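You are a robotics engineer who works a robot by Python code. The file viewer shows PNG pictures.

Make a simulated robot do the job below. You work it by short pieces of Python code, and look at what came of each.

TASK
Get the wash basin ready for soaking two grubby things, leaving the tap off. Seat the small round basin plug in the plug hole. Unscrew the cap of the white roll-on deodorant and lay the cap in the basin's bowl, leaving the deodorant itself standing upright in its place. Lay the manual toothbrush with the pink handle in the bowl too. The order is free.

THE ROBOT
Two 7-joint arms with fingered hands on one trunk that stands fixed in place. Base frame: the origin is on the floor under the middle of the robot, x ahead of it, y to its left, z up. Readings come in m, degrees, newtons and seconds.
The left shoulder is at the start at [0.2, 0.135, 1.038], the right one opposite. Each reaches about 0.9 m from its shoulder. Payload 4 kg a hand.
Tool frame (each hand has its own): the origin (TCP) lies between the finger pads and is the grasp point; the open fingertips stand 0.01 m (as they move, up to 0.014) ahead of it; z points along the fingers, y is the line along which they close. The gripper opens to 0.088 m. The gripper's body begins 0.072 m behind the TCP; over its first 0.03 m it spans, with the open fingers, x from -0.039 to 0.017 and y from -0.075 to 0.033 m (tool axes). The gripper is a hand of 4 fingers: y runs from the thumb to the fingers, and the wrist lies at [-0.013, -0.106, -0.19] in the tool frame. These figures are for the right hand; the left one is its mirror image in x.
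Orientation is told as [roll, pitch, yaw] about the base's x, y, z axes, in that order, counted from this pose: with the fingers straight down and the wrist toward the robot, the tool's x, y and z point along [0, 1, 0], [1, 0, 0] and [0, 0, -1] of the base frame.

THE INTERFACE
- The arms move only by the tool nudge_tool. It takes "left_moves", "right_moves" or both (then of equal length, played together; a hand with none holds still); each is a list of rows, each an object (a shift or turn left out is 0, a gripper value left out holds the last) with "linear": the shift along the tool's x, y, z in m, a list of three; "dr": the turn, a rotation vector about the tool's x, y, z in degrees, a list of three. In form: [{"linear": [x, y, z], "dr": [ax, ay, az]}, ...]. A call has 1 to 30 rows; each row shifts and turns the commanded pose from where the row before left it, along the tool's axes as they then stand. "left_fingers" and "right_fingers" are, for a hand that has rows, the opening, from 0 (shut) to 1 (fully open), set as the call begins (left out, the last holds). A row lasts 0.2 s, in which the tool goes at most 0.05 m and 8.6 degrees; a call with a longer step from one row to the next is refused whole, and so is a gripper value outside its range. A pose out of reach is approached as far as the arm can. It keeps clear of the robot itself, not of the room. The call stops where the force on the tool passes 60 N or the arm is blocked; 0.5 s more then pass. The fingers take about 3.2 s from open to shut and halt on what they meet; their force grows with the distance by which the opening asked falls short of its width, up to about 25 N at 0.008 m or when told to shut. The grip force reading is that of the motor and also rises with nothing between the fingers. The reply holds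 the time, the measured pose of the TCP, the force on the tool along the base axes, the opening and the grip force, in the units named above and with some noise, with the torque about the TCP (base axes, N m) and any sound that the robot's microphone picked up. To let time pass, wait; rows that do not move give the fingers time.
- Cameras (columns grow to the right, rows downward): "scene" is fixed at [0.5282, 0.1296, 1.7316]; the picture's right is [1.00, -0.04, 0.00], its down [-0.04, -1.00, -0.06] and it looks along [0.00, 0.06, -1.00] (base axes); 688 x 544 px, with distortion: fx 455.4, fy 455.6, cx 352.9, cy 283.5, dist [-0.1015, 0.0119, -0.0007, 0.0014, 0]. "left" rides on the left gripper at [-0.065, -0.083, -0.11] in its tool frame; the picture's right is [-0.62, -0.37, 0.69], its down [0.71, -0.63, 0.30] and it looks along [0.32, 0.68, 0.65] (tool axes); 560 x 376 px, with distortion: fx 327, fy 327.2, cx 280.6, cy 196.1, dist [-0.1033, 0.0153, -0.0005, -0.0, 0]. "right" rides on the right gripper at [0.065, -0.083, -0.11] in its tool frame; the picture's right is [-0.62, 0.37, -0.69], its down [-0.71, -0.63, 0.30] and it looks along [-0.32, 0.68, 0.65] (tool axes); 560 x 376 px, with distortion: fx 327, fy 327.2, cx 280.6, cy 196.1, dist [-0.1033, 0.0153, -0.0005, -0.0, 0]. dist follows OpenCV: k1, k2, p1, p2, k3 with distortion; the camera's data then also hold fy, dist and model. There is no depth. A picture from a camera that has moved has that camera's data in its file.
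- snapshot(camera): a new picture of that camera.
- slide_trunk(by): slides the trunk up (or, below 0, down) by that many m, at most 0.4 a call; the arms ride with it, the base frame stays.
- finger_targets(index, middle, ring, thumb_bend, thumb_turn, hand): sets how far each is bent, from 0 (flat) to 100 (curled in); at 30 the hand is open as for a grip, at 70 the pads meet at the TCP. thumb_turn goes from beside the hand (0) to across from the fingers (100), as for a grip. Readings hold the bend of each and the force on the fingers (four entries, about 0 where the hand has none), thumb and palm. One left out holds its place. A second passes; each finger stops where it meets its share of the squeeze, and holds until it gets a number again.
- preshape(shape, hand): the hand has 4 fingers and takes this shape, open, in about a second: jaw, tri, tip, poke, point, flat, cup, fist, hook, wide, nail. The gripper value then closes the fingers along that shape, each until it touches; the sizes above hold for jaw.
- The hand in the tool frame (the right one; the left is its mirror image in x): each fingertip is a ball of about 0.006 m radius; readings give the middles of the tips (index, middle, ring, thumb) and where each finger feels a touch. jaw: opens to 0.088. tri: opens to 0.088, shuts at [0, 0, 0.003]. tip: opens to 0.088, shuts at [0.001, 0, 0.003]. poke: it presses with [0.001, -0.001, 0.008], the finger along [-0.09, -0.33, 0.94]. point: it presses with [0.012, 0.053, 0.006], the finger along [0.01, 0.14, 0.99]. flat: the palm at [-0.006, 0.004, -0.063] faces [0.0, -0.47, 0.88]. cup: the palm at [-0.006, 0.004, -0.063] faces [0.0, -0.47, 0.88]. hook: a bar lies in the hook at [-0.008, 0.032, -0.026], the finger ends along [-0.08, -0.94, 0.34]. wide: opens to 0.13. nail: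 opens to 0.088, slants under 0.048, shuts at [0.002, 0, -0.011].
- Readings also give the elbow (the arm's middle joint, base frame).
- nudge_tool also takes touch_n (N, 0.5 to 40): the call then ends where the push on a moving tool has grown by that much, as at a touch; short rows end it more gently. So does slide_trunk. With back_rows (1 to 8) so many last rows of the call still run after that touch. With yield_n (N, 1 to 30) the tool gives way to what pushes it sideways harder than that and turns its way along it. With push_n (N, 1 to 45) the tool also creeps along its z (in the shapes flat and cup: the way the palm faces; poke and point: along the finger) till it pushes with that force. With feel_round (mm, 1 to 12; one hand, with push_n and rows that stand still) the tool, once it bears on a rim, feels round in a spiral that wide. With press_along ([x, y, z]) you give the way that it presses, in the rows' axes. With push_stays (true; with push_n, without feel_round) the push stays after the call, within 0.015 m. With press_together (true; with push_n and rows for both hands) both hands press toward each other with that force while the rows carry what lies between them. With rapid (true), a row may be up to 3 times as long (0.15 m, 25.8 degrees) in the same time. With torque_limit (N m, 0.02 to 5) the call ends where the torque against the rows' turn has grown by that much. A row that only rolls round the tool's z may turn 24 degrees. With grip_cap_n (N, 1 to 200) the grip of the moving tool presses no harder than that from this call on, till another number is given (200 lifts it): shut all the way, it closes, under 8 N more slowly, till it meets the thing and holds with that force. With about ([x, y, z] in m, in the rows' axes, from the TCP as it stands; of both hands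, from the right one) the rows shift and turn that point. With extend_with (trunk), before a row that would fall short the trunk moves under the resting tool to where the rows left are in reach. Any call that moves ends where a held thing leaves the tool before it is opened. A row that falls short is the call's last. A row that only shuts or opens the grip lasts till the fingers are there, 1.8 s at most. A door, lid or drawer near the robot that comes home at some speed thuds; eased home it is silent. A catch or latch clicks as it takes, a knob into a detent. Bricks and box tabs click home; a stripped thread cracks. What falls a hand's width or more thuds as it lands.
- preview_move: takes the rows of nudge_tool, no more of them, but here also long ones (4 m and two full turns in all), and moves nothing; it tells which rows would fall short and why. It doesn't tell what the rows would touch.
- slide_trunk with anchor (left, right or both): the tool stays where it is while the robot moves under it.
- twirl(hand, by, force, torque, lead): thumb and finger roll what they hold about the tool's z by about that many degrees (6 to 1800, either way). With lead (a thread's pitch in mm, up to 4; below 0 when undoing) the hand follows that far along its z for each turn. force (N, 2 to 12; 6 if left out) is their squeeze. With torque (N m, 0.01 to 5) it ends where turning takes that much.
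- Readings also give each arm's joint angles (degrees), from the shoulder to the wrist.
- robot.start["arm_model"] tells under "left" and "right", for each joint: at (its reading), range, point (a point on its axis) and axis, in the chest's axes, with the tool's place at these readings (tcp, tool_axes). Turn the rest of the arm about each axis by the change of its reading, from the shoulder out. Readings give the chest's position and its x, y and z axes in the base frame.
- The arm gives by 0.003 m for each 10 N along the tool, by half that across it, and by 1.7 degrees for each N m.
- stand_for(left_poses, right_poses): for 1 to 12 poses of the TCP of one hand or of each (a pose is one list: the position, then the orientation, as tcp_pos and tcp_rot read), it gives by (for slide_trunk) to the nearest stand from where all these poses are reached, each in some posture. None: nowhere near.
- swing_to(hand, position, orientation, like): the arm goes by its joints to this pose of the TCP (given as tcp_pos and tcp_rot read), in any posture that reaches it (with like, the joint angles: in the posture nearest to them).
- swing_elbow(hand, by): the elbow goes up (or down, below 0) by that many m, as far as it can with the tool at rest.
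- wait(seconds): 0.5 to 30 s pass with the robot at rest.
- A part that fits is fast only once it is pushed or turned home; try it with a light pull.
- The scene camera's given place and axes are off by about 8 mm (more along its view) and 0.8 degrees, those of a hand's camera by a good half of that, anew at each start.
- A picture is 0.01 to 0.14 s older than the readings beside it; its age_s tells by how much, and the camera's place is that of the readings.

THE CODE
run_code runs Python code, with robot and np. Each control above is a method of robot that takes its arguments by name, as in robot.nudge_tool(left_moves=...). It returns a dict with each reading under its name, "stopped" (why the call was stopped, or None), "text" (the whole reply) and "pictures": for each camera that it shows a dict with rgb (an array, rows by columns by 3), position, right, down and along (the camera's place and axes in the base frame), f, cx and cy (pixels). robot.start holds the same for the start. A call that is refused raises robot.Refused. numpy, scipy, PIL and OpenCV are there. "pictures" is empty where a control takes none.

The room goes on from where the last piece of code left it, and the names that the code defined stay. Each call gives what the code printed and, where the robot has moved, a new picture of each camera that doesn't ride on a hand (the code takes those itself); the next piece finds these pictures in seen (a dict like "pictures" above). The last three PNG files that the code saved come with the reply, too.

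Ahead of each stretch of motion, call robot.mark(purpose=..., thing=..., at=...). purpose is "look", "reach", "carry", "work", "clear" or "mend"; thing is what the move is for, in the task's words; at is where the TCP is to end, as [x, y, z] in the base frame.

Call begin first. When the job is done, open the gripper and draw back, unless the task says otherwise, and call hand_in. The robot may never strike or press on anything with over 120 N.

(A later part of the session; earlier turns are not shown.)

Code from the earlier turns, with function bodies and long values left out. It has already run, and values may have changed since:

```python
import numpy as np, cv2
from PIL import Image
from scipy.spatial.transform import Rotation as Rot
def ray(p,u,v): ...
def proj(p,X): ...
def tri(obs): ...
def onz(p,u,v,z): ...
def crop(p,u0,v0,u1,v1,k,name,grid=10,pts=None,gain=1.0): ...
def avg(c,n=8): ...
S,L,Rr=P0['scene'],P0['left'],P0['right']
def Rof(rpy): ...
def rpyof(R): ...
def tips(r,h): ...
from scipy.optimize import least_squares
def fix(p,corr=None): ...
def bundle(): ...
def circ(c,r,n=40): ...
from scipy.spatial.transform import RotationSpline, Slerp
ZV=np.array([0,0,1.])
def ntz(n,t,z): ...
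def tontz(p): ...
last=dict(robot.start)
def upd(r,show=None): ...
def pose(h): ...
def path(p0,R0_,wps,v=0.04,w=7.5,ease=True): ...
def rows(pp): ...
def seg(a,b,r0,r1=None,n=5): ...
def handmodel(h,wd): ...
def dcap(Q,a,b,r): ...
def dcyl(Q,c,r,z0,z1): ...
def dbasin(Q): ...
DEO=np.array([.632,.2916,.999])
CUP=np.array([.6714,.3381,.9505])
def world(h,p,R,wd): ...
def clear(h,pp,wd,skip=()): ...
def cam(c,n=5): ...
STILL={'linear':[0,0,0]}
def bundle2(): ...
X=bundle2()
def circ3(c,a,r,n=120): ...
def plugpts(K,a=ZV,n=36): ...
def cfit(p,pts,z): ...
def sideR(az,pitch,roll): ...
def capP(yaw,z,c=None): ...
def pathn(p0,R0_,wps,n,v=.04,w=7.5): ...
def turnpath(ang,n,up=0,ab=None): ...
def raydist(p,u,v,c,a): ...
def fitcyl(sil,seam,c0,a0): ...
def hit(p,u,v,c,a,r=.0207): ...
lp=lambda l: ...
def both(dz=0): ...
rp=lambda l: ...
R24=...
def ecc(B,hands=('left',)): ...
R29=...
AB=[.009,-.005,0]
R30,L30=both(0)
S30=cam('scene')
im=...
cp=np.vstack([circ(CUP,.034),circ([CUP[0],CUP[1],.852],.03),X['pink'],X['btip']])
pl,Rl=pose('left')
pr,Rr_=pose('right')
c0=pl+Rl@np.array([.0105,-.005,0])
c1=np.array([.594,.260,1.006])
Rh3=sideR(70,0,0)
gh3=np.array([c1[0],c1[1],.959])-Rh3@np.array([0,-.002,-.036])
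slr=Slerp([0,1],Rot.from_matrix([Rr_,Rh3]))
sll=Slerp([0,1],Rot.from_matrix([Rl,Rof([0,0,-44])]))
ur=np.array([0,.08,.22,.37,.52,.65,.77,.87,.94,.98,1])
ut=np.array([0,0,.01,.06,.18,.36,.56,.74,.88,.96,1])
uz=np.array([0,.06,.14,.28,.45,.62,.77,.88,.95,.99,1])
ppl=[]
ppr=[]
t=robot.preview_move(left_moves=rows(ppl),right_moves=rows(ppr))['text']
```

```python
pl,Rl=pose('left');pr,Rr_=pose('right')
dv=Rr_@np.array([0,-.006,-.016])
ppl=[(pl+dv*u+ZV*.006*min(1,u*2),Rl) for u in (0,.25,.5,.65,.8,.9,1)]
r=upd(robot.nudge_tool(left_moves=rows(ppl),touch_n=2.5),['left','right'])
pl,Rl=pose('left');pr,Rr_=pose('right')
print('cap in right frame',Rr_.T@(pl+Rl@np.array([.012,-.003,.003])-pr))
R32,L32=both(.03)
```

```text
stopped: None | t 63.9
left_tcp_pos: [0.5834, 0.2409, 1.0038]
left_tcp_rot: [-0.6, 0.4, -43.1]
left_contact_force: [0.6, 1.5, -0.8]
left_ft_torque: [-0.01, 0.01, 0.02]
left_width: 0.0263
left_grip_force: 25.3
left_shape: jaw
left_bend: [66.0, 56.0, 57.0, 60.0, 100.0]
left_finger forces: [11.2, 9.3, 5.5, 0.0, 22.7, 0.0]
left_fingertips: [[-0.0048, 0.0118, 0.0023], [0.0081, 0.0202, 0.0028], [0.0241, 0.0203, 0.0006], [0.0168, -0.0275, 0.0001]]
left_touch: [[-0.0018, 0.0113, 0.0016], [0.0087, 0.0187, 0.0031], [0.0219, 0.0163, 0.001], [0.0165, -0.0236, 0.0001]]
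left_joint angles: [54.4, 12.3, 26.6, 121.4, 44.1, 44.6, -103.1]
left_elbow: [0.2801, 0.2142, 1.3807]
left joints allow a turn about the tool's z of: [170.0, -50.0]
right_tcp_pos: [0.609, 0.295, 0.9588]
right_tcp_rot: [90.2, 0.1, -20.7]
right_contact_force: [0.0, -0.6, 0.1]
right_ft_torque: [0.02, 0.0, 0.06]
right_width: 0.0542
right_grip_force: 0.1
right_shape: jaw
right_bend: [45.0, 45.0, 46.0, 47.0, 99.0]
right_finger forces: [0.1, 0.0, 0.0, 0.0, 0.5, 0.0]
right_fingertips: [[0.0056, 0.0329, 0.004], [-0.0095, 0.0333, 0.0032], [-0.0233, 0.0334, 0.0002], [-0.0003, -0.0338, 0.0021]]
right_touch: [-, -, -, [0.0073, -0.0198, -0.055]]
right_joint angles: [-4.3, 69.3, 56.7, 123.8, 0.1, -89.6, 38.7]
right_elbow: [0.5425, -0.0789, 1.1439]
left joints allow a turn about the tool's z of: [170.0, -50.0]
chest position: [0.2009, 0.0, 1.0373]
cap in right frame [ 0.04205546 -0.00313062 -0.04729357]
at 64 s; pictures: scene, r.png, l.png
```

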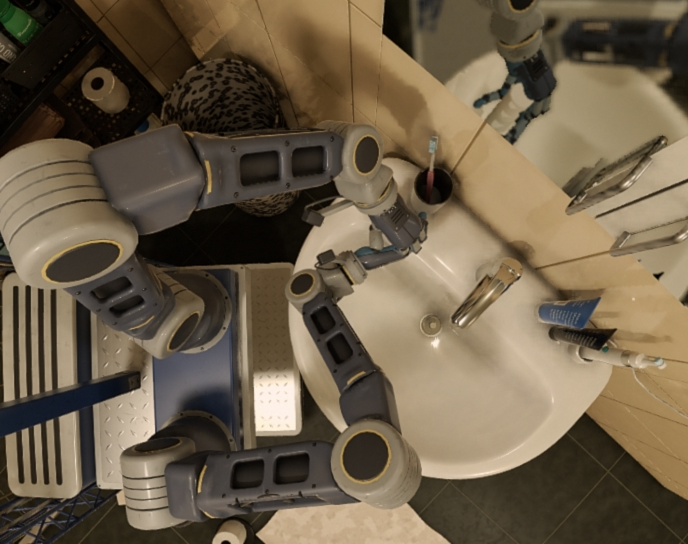

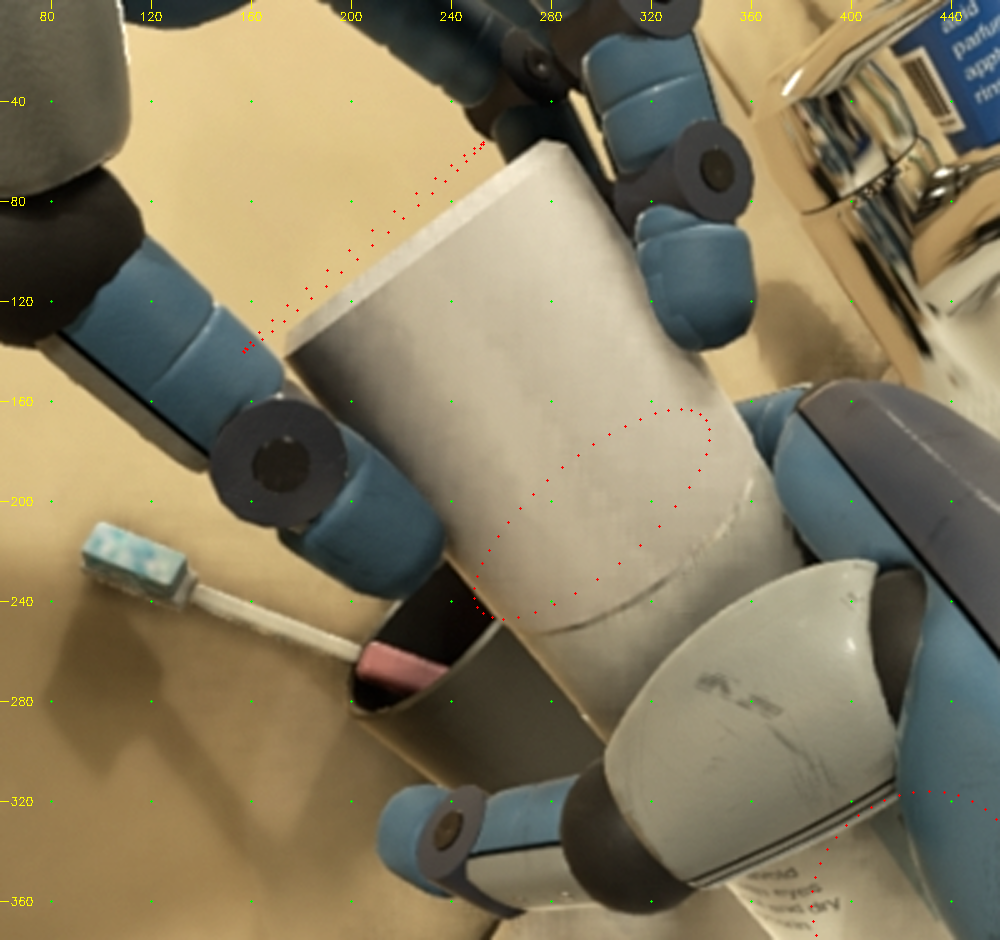

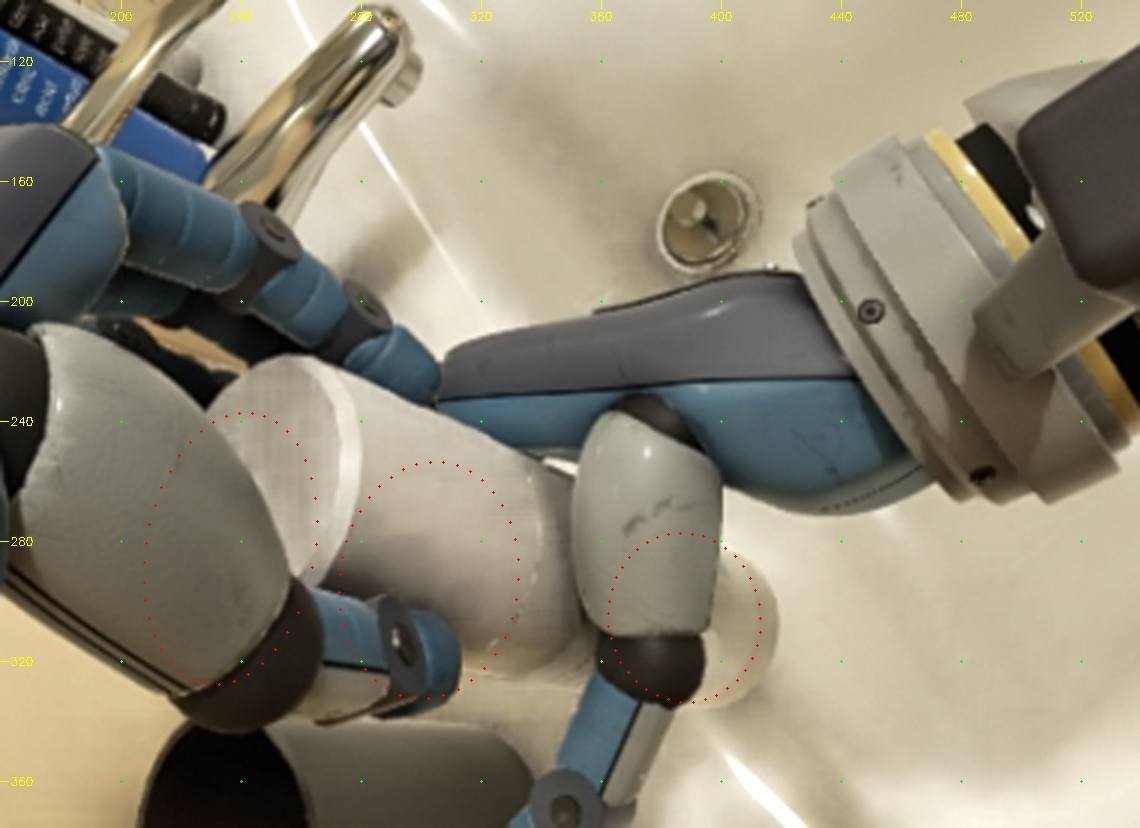

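```python
r=upd(robot.finger_targets(hand='right',index=100,middle=100,ring=100),['left','right'])
R33,L33=both(.03)
```

```text
stopped: None | t 65.4
left_tcp_pos: [0.5833, 0.2412, 1.0036]
left_tcp_rot: [-0.6, 0.4, -43.1]
left_contact_force: [-0.2, 0.8, -0.1]
left_mean force: [0.73, 0.27, -0.53]
left_ft_torque: [0.03, -0.02, -0.02]
left_width: 0.0264
left_grip_force: 25.1
left_shape: jaw
left_bend: [66.0, 57.0, 58.0, 60.0, 100.0]
left_finger forces: [12.4, 8.9, 5.5, 0.1, 23.5, 0.1]
left_fingertips: [[-0.0047, 0.0132, 0.0023], [0.0081, 0.0202, 0.0028], [0.0241, 0.0203, 0.0006], [0.0159, -0.0271, -0.0001]]
left_touch: [[-0.0023, 0.0114, 0.0015], [0.0093, 0.0176, 0.0024], [0.0222, 0.0171, 0.001], [0.015, -0.024, 0.0003]]
left_joint angles: [54.5, 12.3, 26.6, 121.5, 44.0, 44.6, -103.1]
left_elbow: [0.2801, 0.2142, 1.3807]
right_tcp_pos: [0.6092, 0.2949, 0.9588]
right_tcp_rot: [90.1, 0.2, -20.8]
right_contact_force: [0.1, -0.8, 0.6]
right_mean force: [-1.06, -0.23, -0.24]
right_ft_torque: [0.05, -0.01, 0.0]
right_width: 0.015
right_grip_force: 4.9
right_shape: fingers
right_bend: [79.0, 80.0, 79.0, 49.0, 99.0]
right_finger forces: [4.7, 0.0, 0.1, 0.0, 4.5, 0.0]
right_fingertips: [[0.0038, -0.0081, -0.0102], [-0.0069, -0.007, -0.0137], [-0.0213, -0.0075, -0.0146], [0.0005, -0.0335, 0.0031]]
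right_touch: [[0.008, 0.0168, -0.0412], -, -, [0.0067, -0.0215, -0.0555]]
right_joint angles: [-4.3, 69.3, 56.7, 123.8, 0.1, -89.6, 38.7]
right_elbow: [0.5425, -0.0789, 1.1439]
chest position: [0.2009, 0.0, 1.0373]
at 65 s; pictures: scene, r.png, l.png
```

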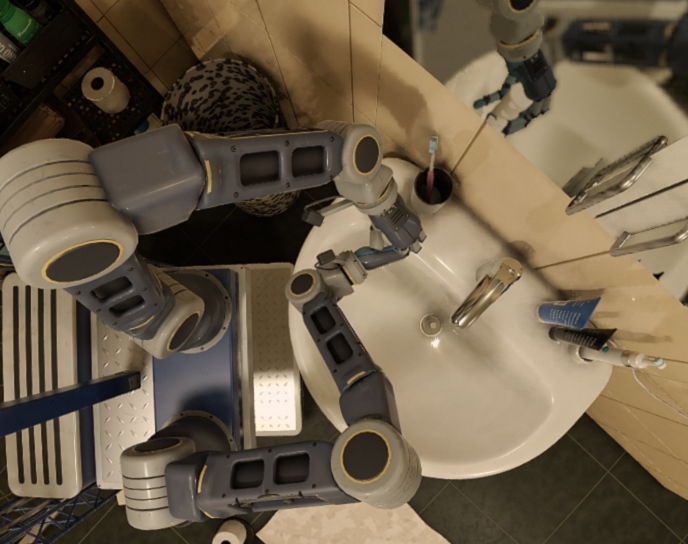

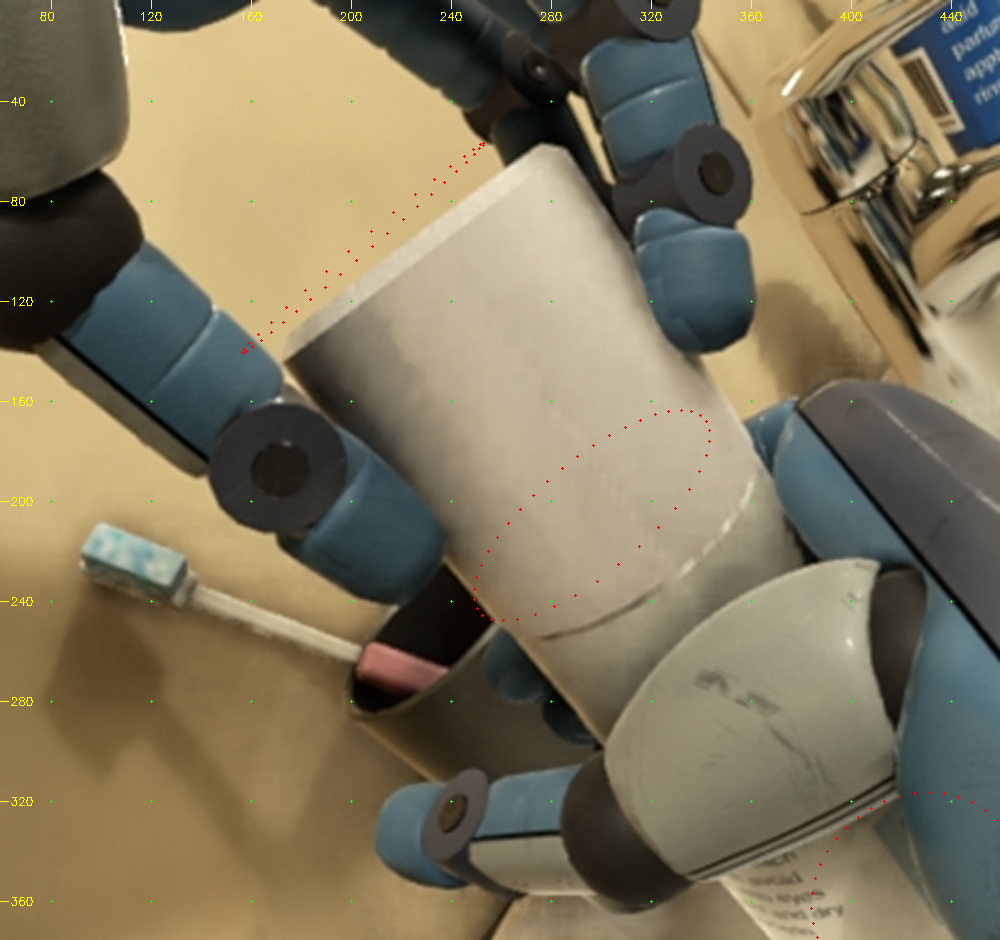

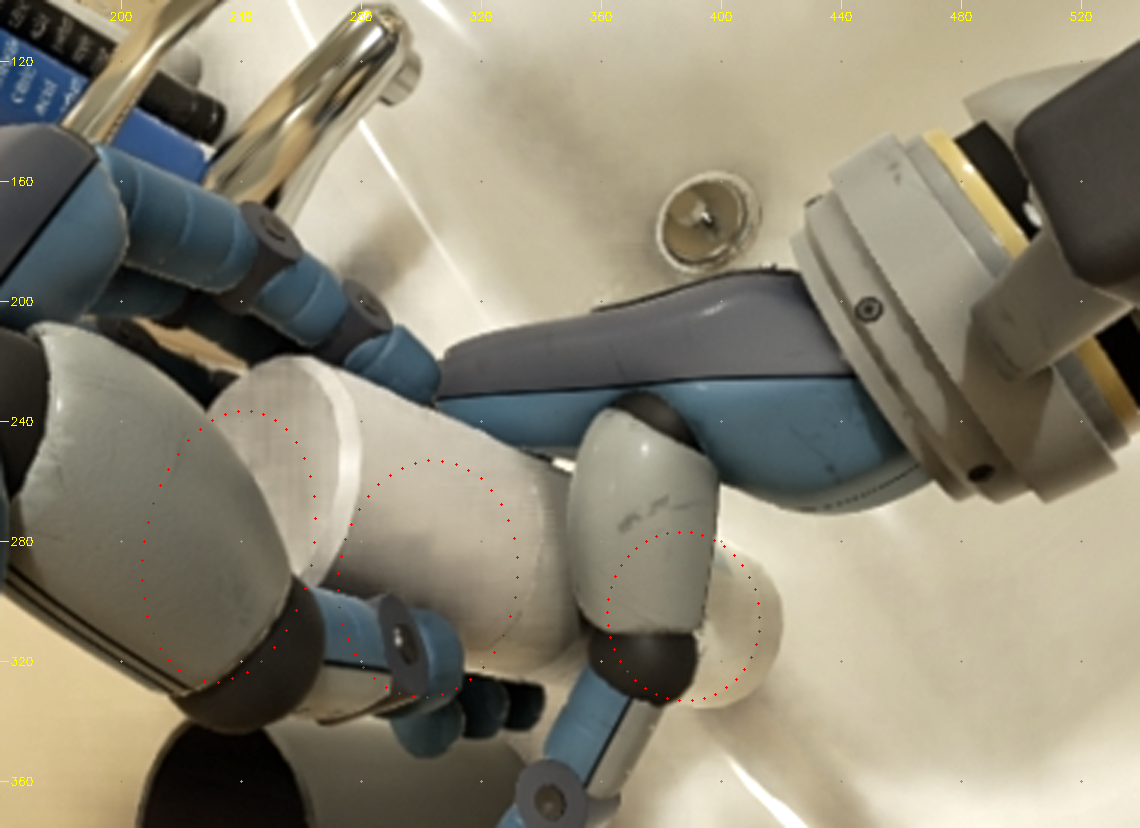

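```python
def brief(r):
    last.update({k:v for k,v in r.items() if k!='pictures'});print('stopped',r['stopped'],r['clock'])
    for l in r['text'].split('\n'):
        if any(s in l for s in ('tcp_','contact_force','ft_torque','bend','finger forces','fingertips','touch','grip_force','sound','heard')) or not l.startswith(('left','right','chest','clock','trunk')): print(l)
    return r
r=brief(robot.wait(seconds=1.2))
R34,L34=both(.03)
```

```text
stopped None 66.6
left_tcp_pos: [0.5836, 0.2413, 1.0036]
left_tcp_rot: [-0.7, 0.2, -42.9]
left_contact_force: [0.4, 1.0, -1.3]
left_ft_torque: [-0.16, -0.04, 0.03]
left_grip_force: 24.8
left_bend: [66.0, 57.0, 58.0, 60.0, 100.0]
left_finger forces: [11.9, 9.0, 6.0, 0.1, 23.7, 0.0]
left_fingertips: [[-0.0054, 0.0128, 0.0019], [0.0082, 0.0202, 0.0034], [0.0248, 0.0185, 0.0012], [0.0159, -0.0271, -0.0001]]
left_touch: [[-0.0023, 0.0112, 0.003], [0.009, 0.0171, 0.0026], [0.0224, 0.0157, 0.0], [0.015, -0.0233, 0.0006]]
right_tcp_pos: [0.6087, 0.2946, 0.9591]
right_tcp_rot: [90.4, 0.4, -20.7]
right_contact_force: [-0.8, -2.3, 0.3]
right_ft_torque: [0.22, 0.0, -0.04]
right_grip_force: 29.0
right_bend: [83.0, 85.0, 83.0, 36.0, 100.0]
right_finger forces: [14.0, 9.1, 8.4, 0.0, 26.3, 0.1]
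right_fingertips: [[0.0039, -0.0121, -0.0176], [-0.0079, -0.014, -0.0231], [-0.0204, -0.0114, -0.0219], [0.0023, -0.0388, 0.002]]
right_touch: [[0.0082, 0.017, -0.0408], [-0.0076, -0.0116, -0.024], [-0.0195, -0.0092, -0.0245], [0.0064, -0.0219, -0.0555]]
at 67 s; pictures: scene, r.png, l.png
```

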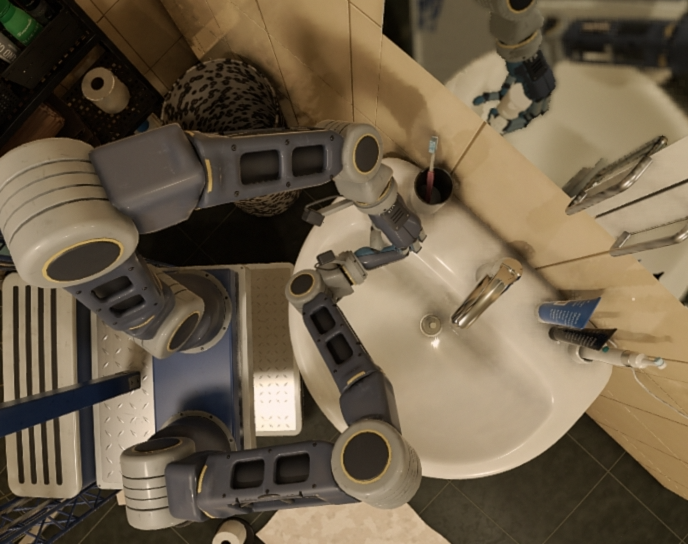

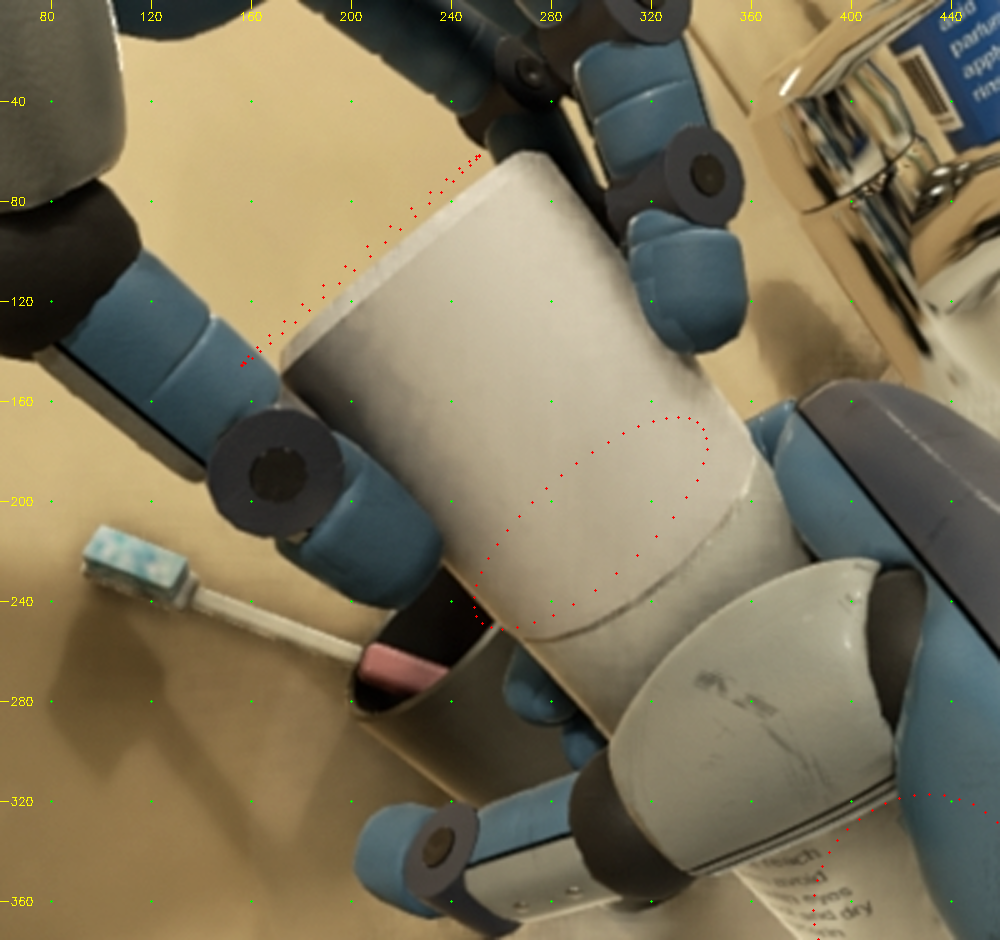

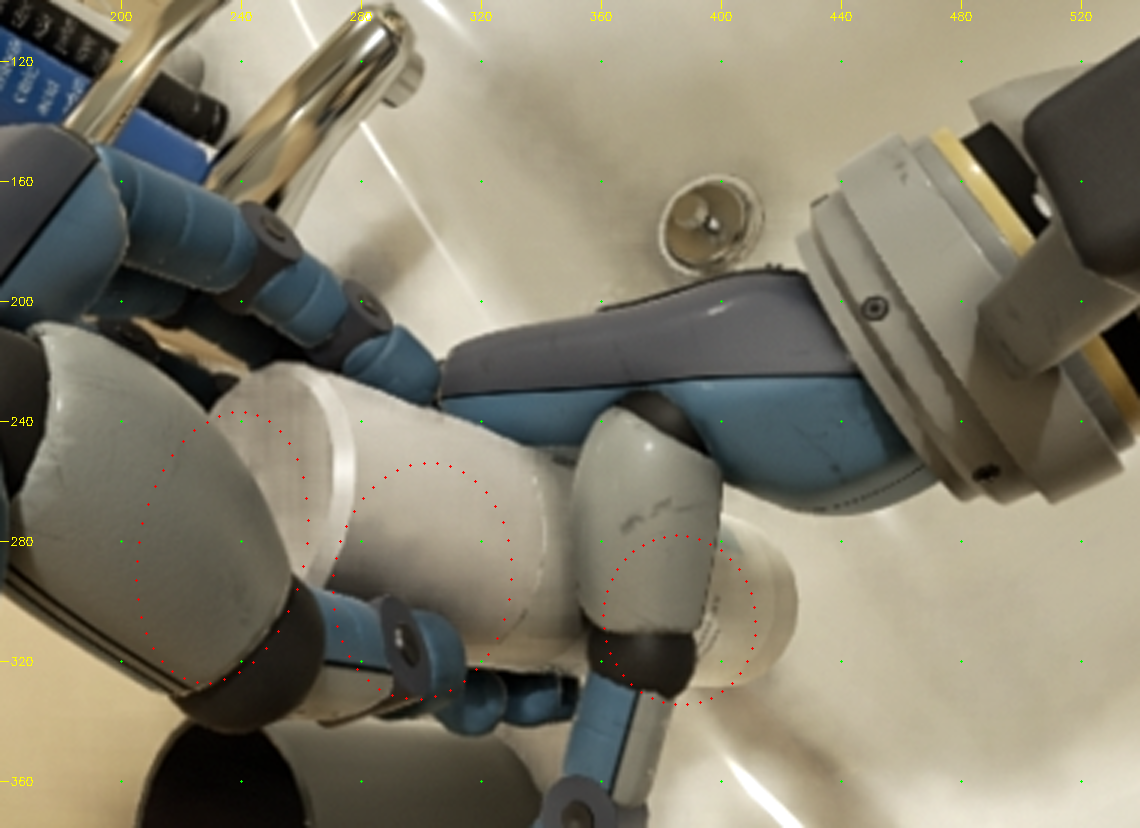

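```python
robot.mark(purpose='work',thing='cap of the deodorant',at=pose('left')[0].tolist())
AB=[.0115,-.004,0]
r=brief(robot.nudge_tool(left_moves=[{'dr':[0,0,-5]}]*3,about=AB))
R35,L35=both(.03)
def cmp(a,b):
    im=np.hstack([cv2.resize(np.clip(q['rgb'][300:376,340:450]*1.5,0,255).astype(np.uint8),None,fx=5,fy=5,interpolation=cv2.INTER_CUBIC) for q in (a,b)]);Image.fromarray(im).save('s.png')
cmp(R34,R35)
```

```text
stopped None 67.7
left_tcp_pos: [0.587, 0.2391, 1.0036]
left_tcp_rot: [-0.7, 0.0, -28.6]
left_contact_force: [2.0, 0.0, -2.7]
left_ft_torque: [-0.29, -0.14, -0.3]
left_grip_force: 24.8
left_bend: [70.0, 57.0, 57.0, 60.0, 100.0]
left_finger forces: [6.4, 12.5, 5.4, 0.0, 23.9, 0.0]
left_fingertips: [[-0.0062, 0.0089, 0.002], [0.0082, 0.0202, 0.0034], [0.0242, 0.0209, 0.0008], [0.021, -0.0263, -0.0016]]
left_touch: [[-0.0033, 0.0071, 0.0012], [0.0098, 0.0182, 0.0026], [0.022, 0.0172, 0.0008], [0.0193, -0.023, -0.0023]]
right_tcp_pos: [0.6091, 0.2953, 0.9597]
right_tcp_rot: [90.3, 0.4, -20.3]
right_contact_force: [-2.4, -0.6, 2.4]
right_ft_torque: [0.13, 0.05, 0.15]
right_grip_force: 28.6
right_bend: [83.0, 86.0, 83.0, 38.0, 100.0]
right_finger forces: [12.2, 9.2, 9.1, 0.0, 25.2, 0.0]
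right_fingertips: [[0.0048, -0.0104, -0.0195], [-0.0081, -0.0145, -0.0235], [-0.0193, -0.0129, -0.0232], [0.0019, -0.038, 0.0031]]
right_touch: [[0.0081, 0.0169, -0.0429], [-0.0087, -0.0115, -0.0264], [-0.0197, -0.0103, -0.0249], [0.0064, -0.0208, -0.0561]]
at 68 s; pictures: scene, r.png, l.png, s.png
```

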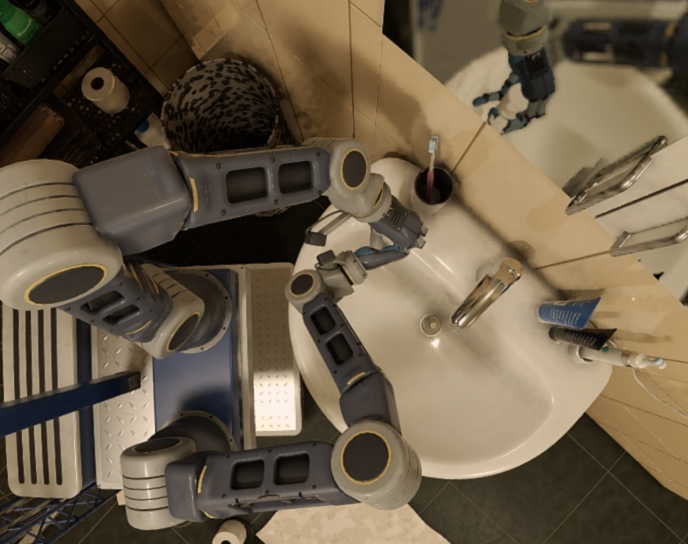

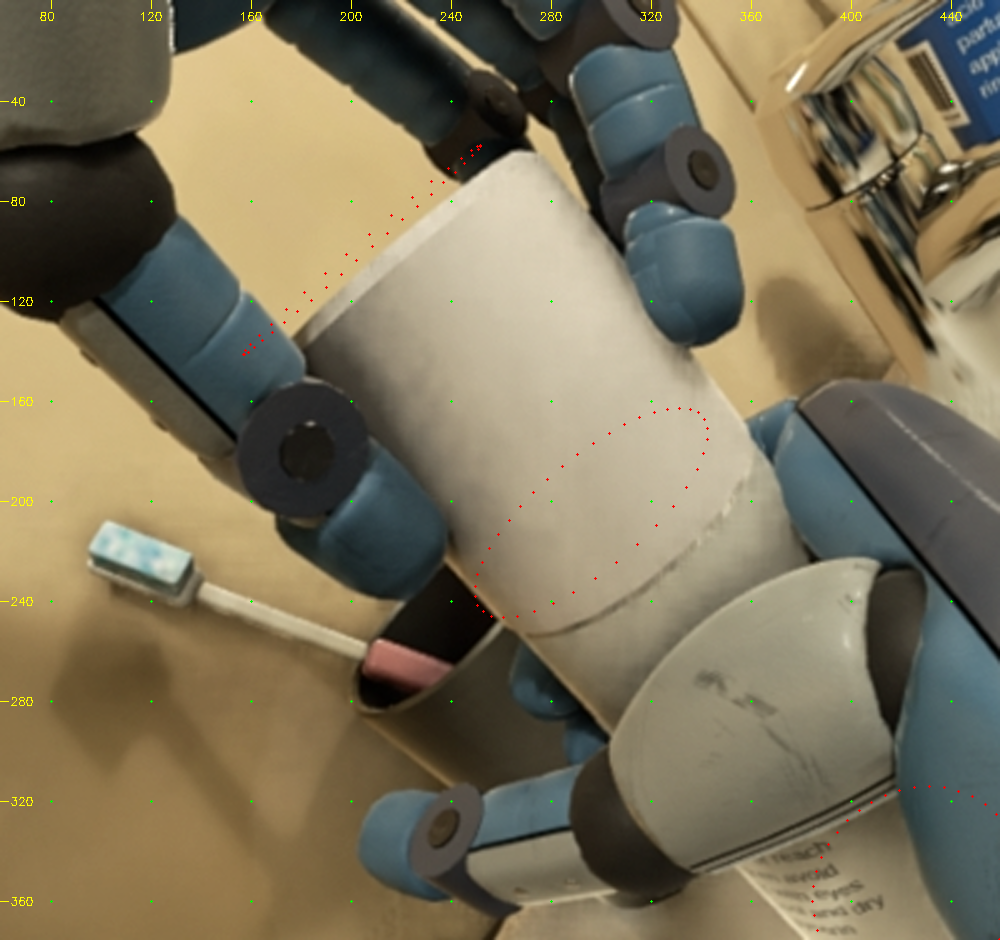

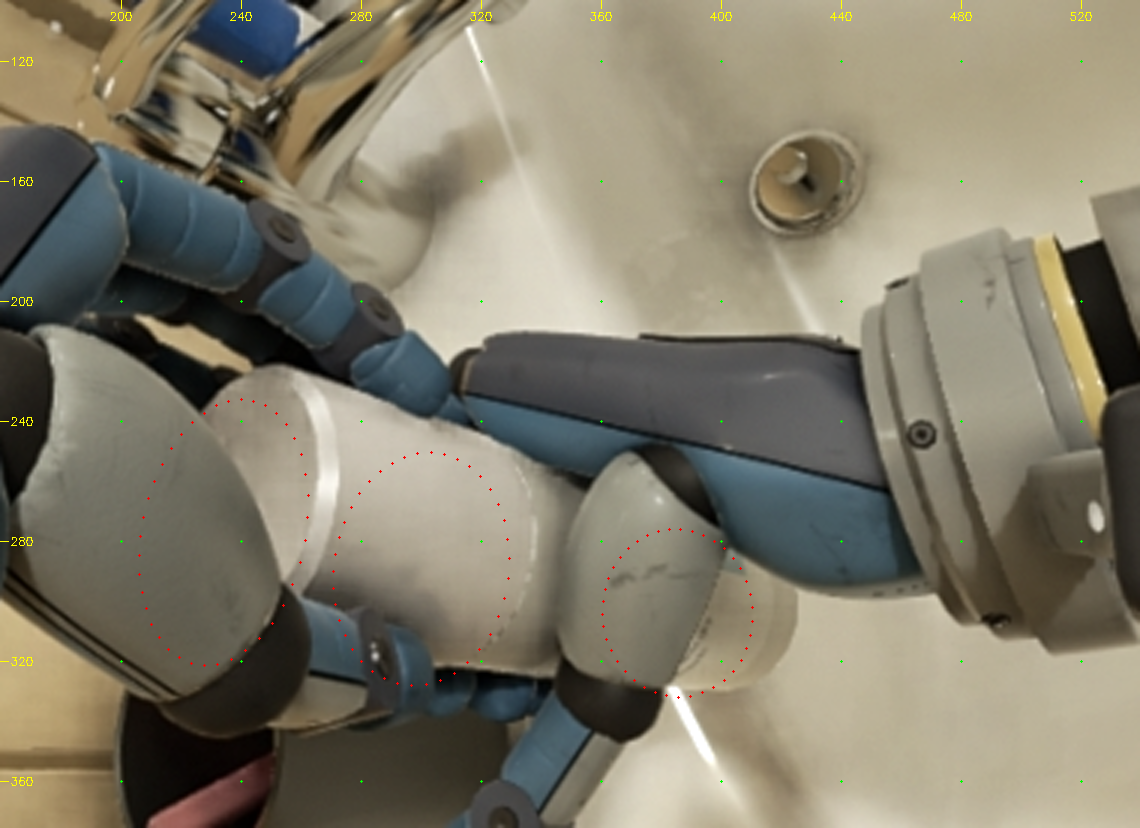

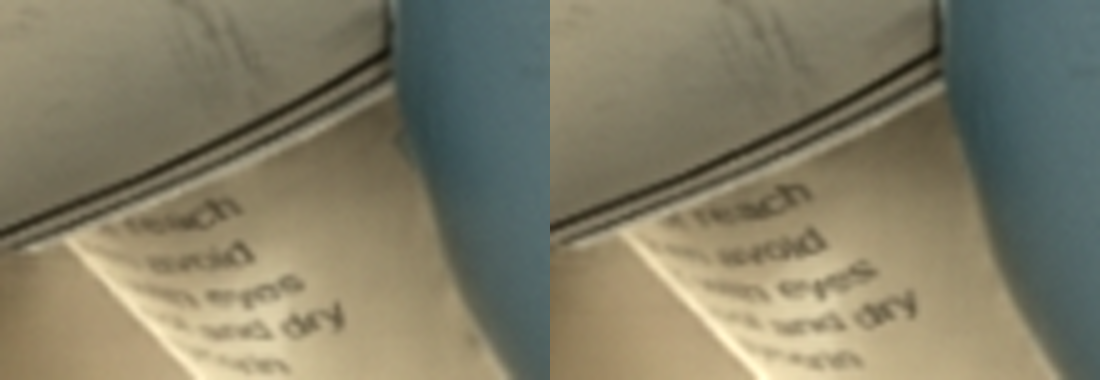

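```python
robot.mark(purpose='mend',thing='cap of the deodorant',at=[.588,.249,1.004])
pl,Rl=pose('left')
cc=np.array([.5905,.2533,1.004]);R=Rof([0,0,-44]);tg=cc-R@np.array([.0035,-.002,0])
pp=[(pl,Rl)]*2+pathn(pl,Rl,[(tg,R)],4)
r=brief(robot.nudge_tool(left_moves=rows(pp),left_fingers=.6));print(tg)
DEO[:2]=cc[:2]
R36,L36=both(.027)
```

```text
stopped None 69.9
left_tcp_pos: [0.5879, 0.2499, 1.0051]
left_tcp_rot: [0.3, 0.5, -43.4]
left_contact_force: [-0.5, 0.4, 0.5]
left_ft_torque: [0.0, 0.01, -0.02]
left_grip_force: 0.0
left_bend: [46.0, 45.0, 46.0, 47.0, 100.0]
left_finger forces: [0.0, 0.0, 0.1, 0.1, 0.0, 0.1]
left_fingertips: [[-0.005, 0.032, 0.003], [0.0095, 0.0328, 0.003], [0.0229, 0.034, 0.0005], [0.0004, -0.0332, 0.0019]]
right_tcp_pos: [0.6087, 0.2932, 0.9586]
right_tcp_rot: [90.1, 0.2, -20.7]
right_contact_force: [-0.8, -0.7, -0.7]
right_ft_torque: [0.04, -0.02, -0.02]
right_grip_force: 24.9
right_bend: [83.0, 86.0, 84.0, 38.0, 100.0]
right_finger forces: [11.6, 8.8, 9.1, 0.1, 21.8, 0.0]
right_fingertips: [[0.0048, -0.0104, -0.0195], [-0.0072, -0.015, -0.0233], [-0.0199, -0.0129, -0.0242], [0.0007, -0.0367, 0.0026]]
right_touch: [[0.008, 0.0172, -0.0434], [-0.0079, -0.0122, -0.0262], [-0.0196, -0.0098, -0.0254], [0.0057, -0.0216, -0.0562]]
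[0.58950738 0.24939299 1.004     ]
at 70 s; pictures: scene, r.png, l.png
```

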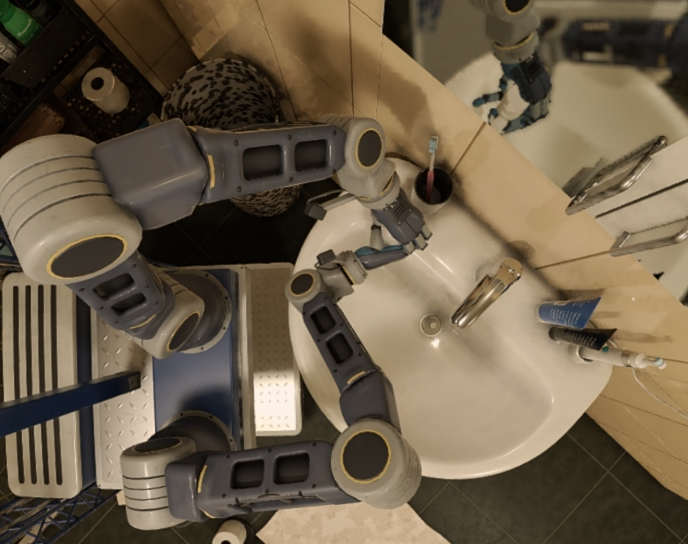

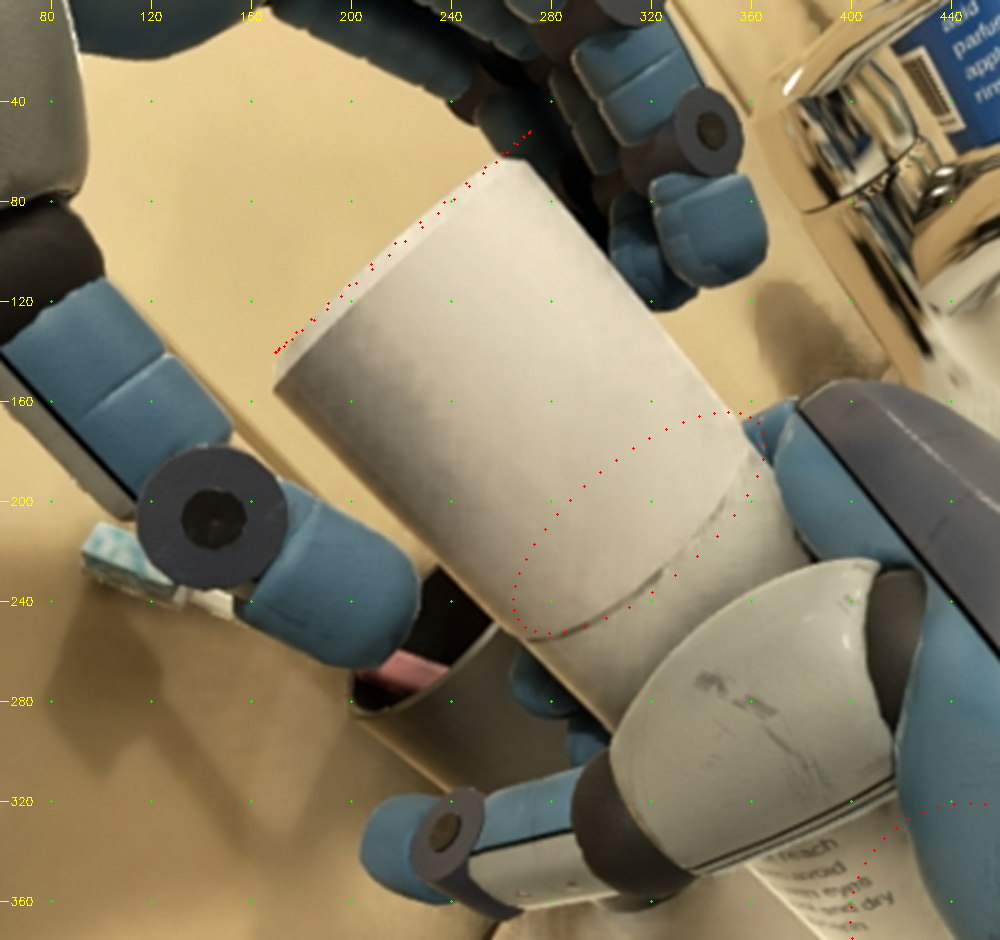

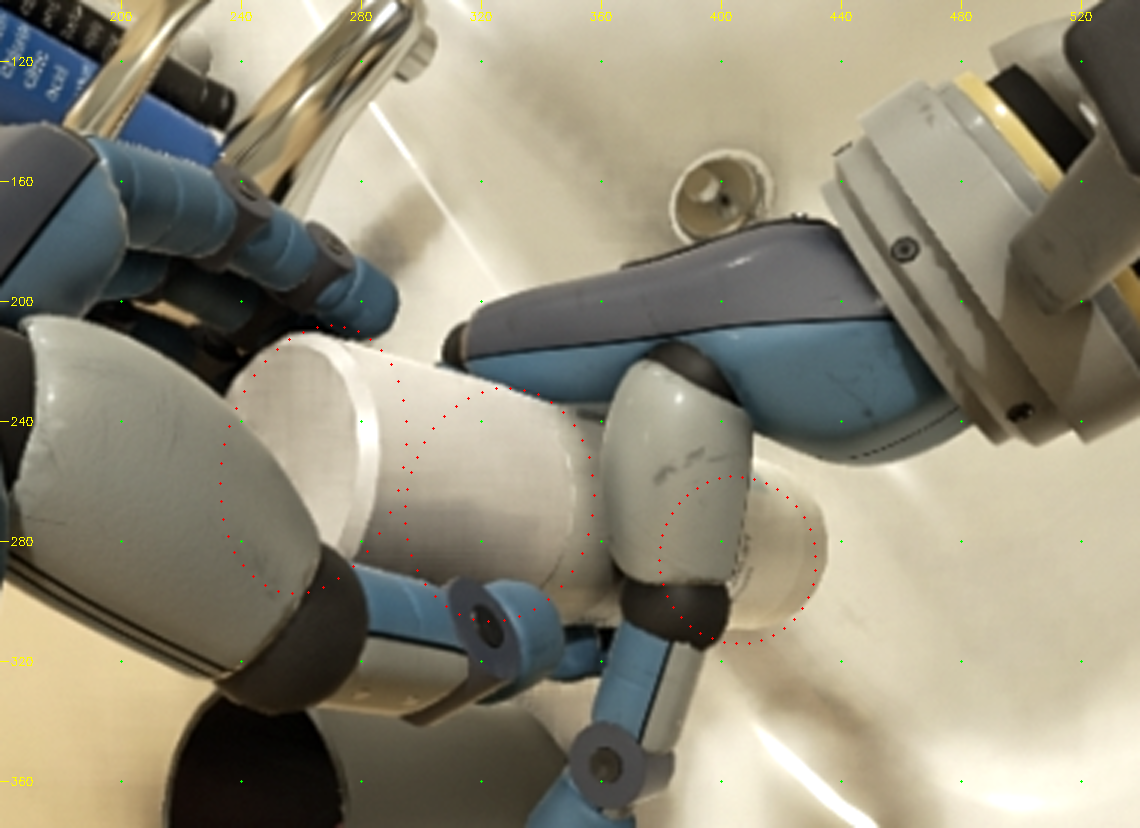

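```python
r=brief(robot.nudge_tool(left_moves=[{'linear':[.003,0,0]}]+[STILL]*9,left_fingers=0))
def capc():
    Q=np.array(last['left_fingertips'])[:,:2];f=np.array(last['left_finger forces'])[[0,1,2,4]]
    s=least_squares(lambda x:np.r_[(np.linalg.norm(Q-x[:2],axis=1)-x[2])[f>1.5],.3*(x[2]-.0237)],[.003,-.003,.024]);return s.x.round(4)
print(capc())
R37=cam('right',3)
if last['left_finger forces'][4]>20:
    robot.mark(purpose='work',thing='cap of the deodorant',at=pose('left')[0].tolist())
    c=capc();AB=[c[0],c[1],0]
    r=brief(robot.nudge_tool(left_moves=[{'dr':[0,0,-5],'linear':[.0004,0,0]}]*5,about=AB));print(capc())
    R38,L38=both(.027);cmp(R37,R38)
```

```text
stopped None 72.0
left_tcp_pos: [0.5896, 0.2523, 1.0045]
left_tcp_rot: [0.3, 0.5, -43.4]
left_contact_force: [-0.3, -0.7, 0.8]
left_ft_torque: [0.03, 0.05, 0.06]
left_grip_force: 25.5
left_bend: [56.0, 53.0, 60.0, 55.0, 100.0]
left_finger forces: [13.6, 9.0, 2.9, 0.0, 22.5, 0.0]
left_fingertips: [[-0.005, 0.0209, 0.0037], [0.0096, 0.0234, 0.0031], [0.0231, 0.0178, 0.0002], [-0.002, -0.0255, 0.0024]]
left_touch: [[-0.0037, 0.0179, 0.003], [0.0078, 0.0205, 0.003], [0.0212, 0.014, -0.0006], [0.0002, -0.0222, 0.0026]]
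right_tcp_pos: [0.6088, 0.2934, 0.9585]
right_tcp_rot: [90.1, 0.1, -20.8]
right_contact_force: [0.5, 0.4, 0.4]
right_ft_torque: [0.01, 0.02, -0.05]
right_grip_force: 25.1
right_bend: [83.0, 86.0, 84.0, 37.0, 100.0]
right_finger forces: [11.6, 8.7, 9.1, 0.0, 21.0, 0.0]
right_fingertips: [[0.0048, -0.0104, -0.0195], [-0.0072, -0.015, -0.0233], [-0.0199, -0.0129, -0.0242], [0.0007, -0.0367, 0.0026]]
right_touch: [[0.0073, 0.0169, -0.0427], [-0.0085, -0.0116, -0.0266], [-0.0202, -0.0102, -0.026], [0.0055, -0.021, -0.0557]]
[ 0.0067 -0.0017  0.0253]
stopped None 73.5
left_tcp_pos: [0.593, 0.2519, 1.004]
left_tcp_rot: [0.1, 0.5, -19.2]
left_contact_force: [-2.8, -4.0, 1.1]
left_ft_torque: [-0.05, 0.07, -0.39]
left_grip_force: 24.5
left_bend: [60.0, 54.0, 58.0, 60.0, 100.0]
left_finger forces: [14.6, 7.0, 3.3, 0.1, 20.2, 0.0]
left_fingertips: [[-0.0069, 0.0182, 0.0033], [0.0084, 0.0227, 0.003], [0.0244, 0.0194, 0.0], [0.0068, -0.0258, 0.0019]]
left_touch: [[-0.0051, 0.0152, 0.0022], [0.0081, 0.0203, 0.0026], [0.0213, 0.0176, -0.0003], [0.007, -0.0214, 0.0022]]
right_tcp_pos: [0.6098, 0.2951, 0.9585]
right_tcp_rot: [90.1, 0.1, -20.0]
right_contact_force: [3.0, 3.4, -0.4]
right_ft_torque: [-0.06, 0.05, 0.45]
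right_grip_force: 29.3
right_bend: [83.0, 87.0, 85.0, 37.0, 100.0]
right_finger forces: [15.0, 11.1, 9.9, 0.0, 22.1, 1.6]
right_fingertips: [[0.0048, -0.0104, -0.0195], [-0.008, -0.0157, -0.0244], [-0.0185, -0.0139, -0.0256], [0.0023, -0.0365, 0.0026]]
right_touch: [[0.008, 0.0179, -0.0439], [-0.0079, -0.0118, -0.0275], [-0.0192, -0.0103, -0.027], [0.0057, -0.0198, -0.0571]]
[ 0.0095 -0.0012  0.0248]
at 73 s; pictures: scene, r.png, l.png, s.png
```

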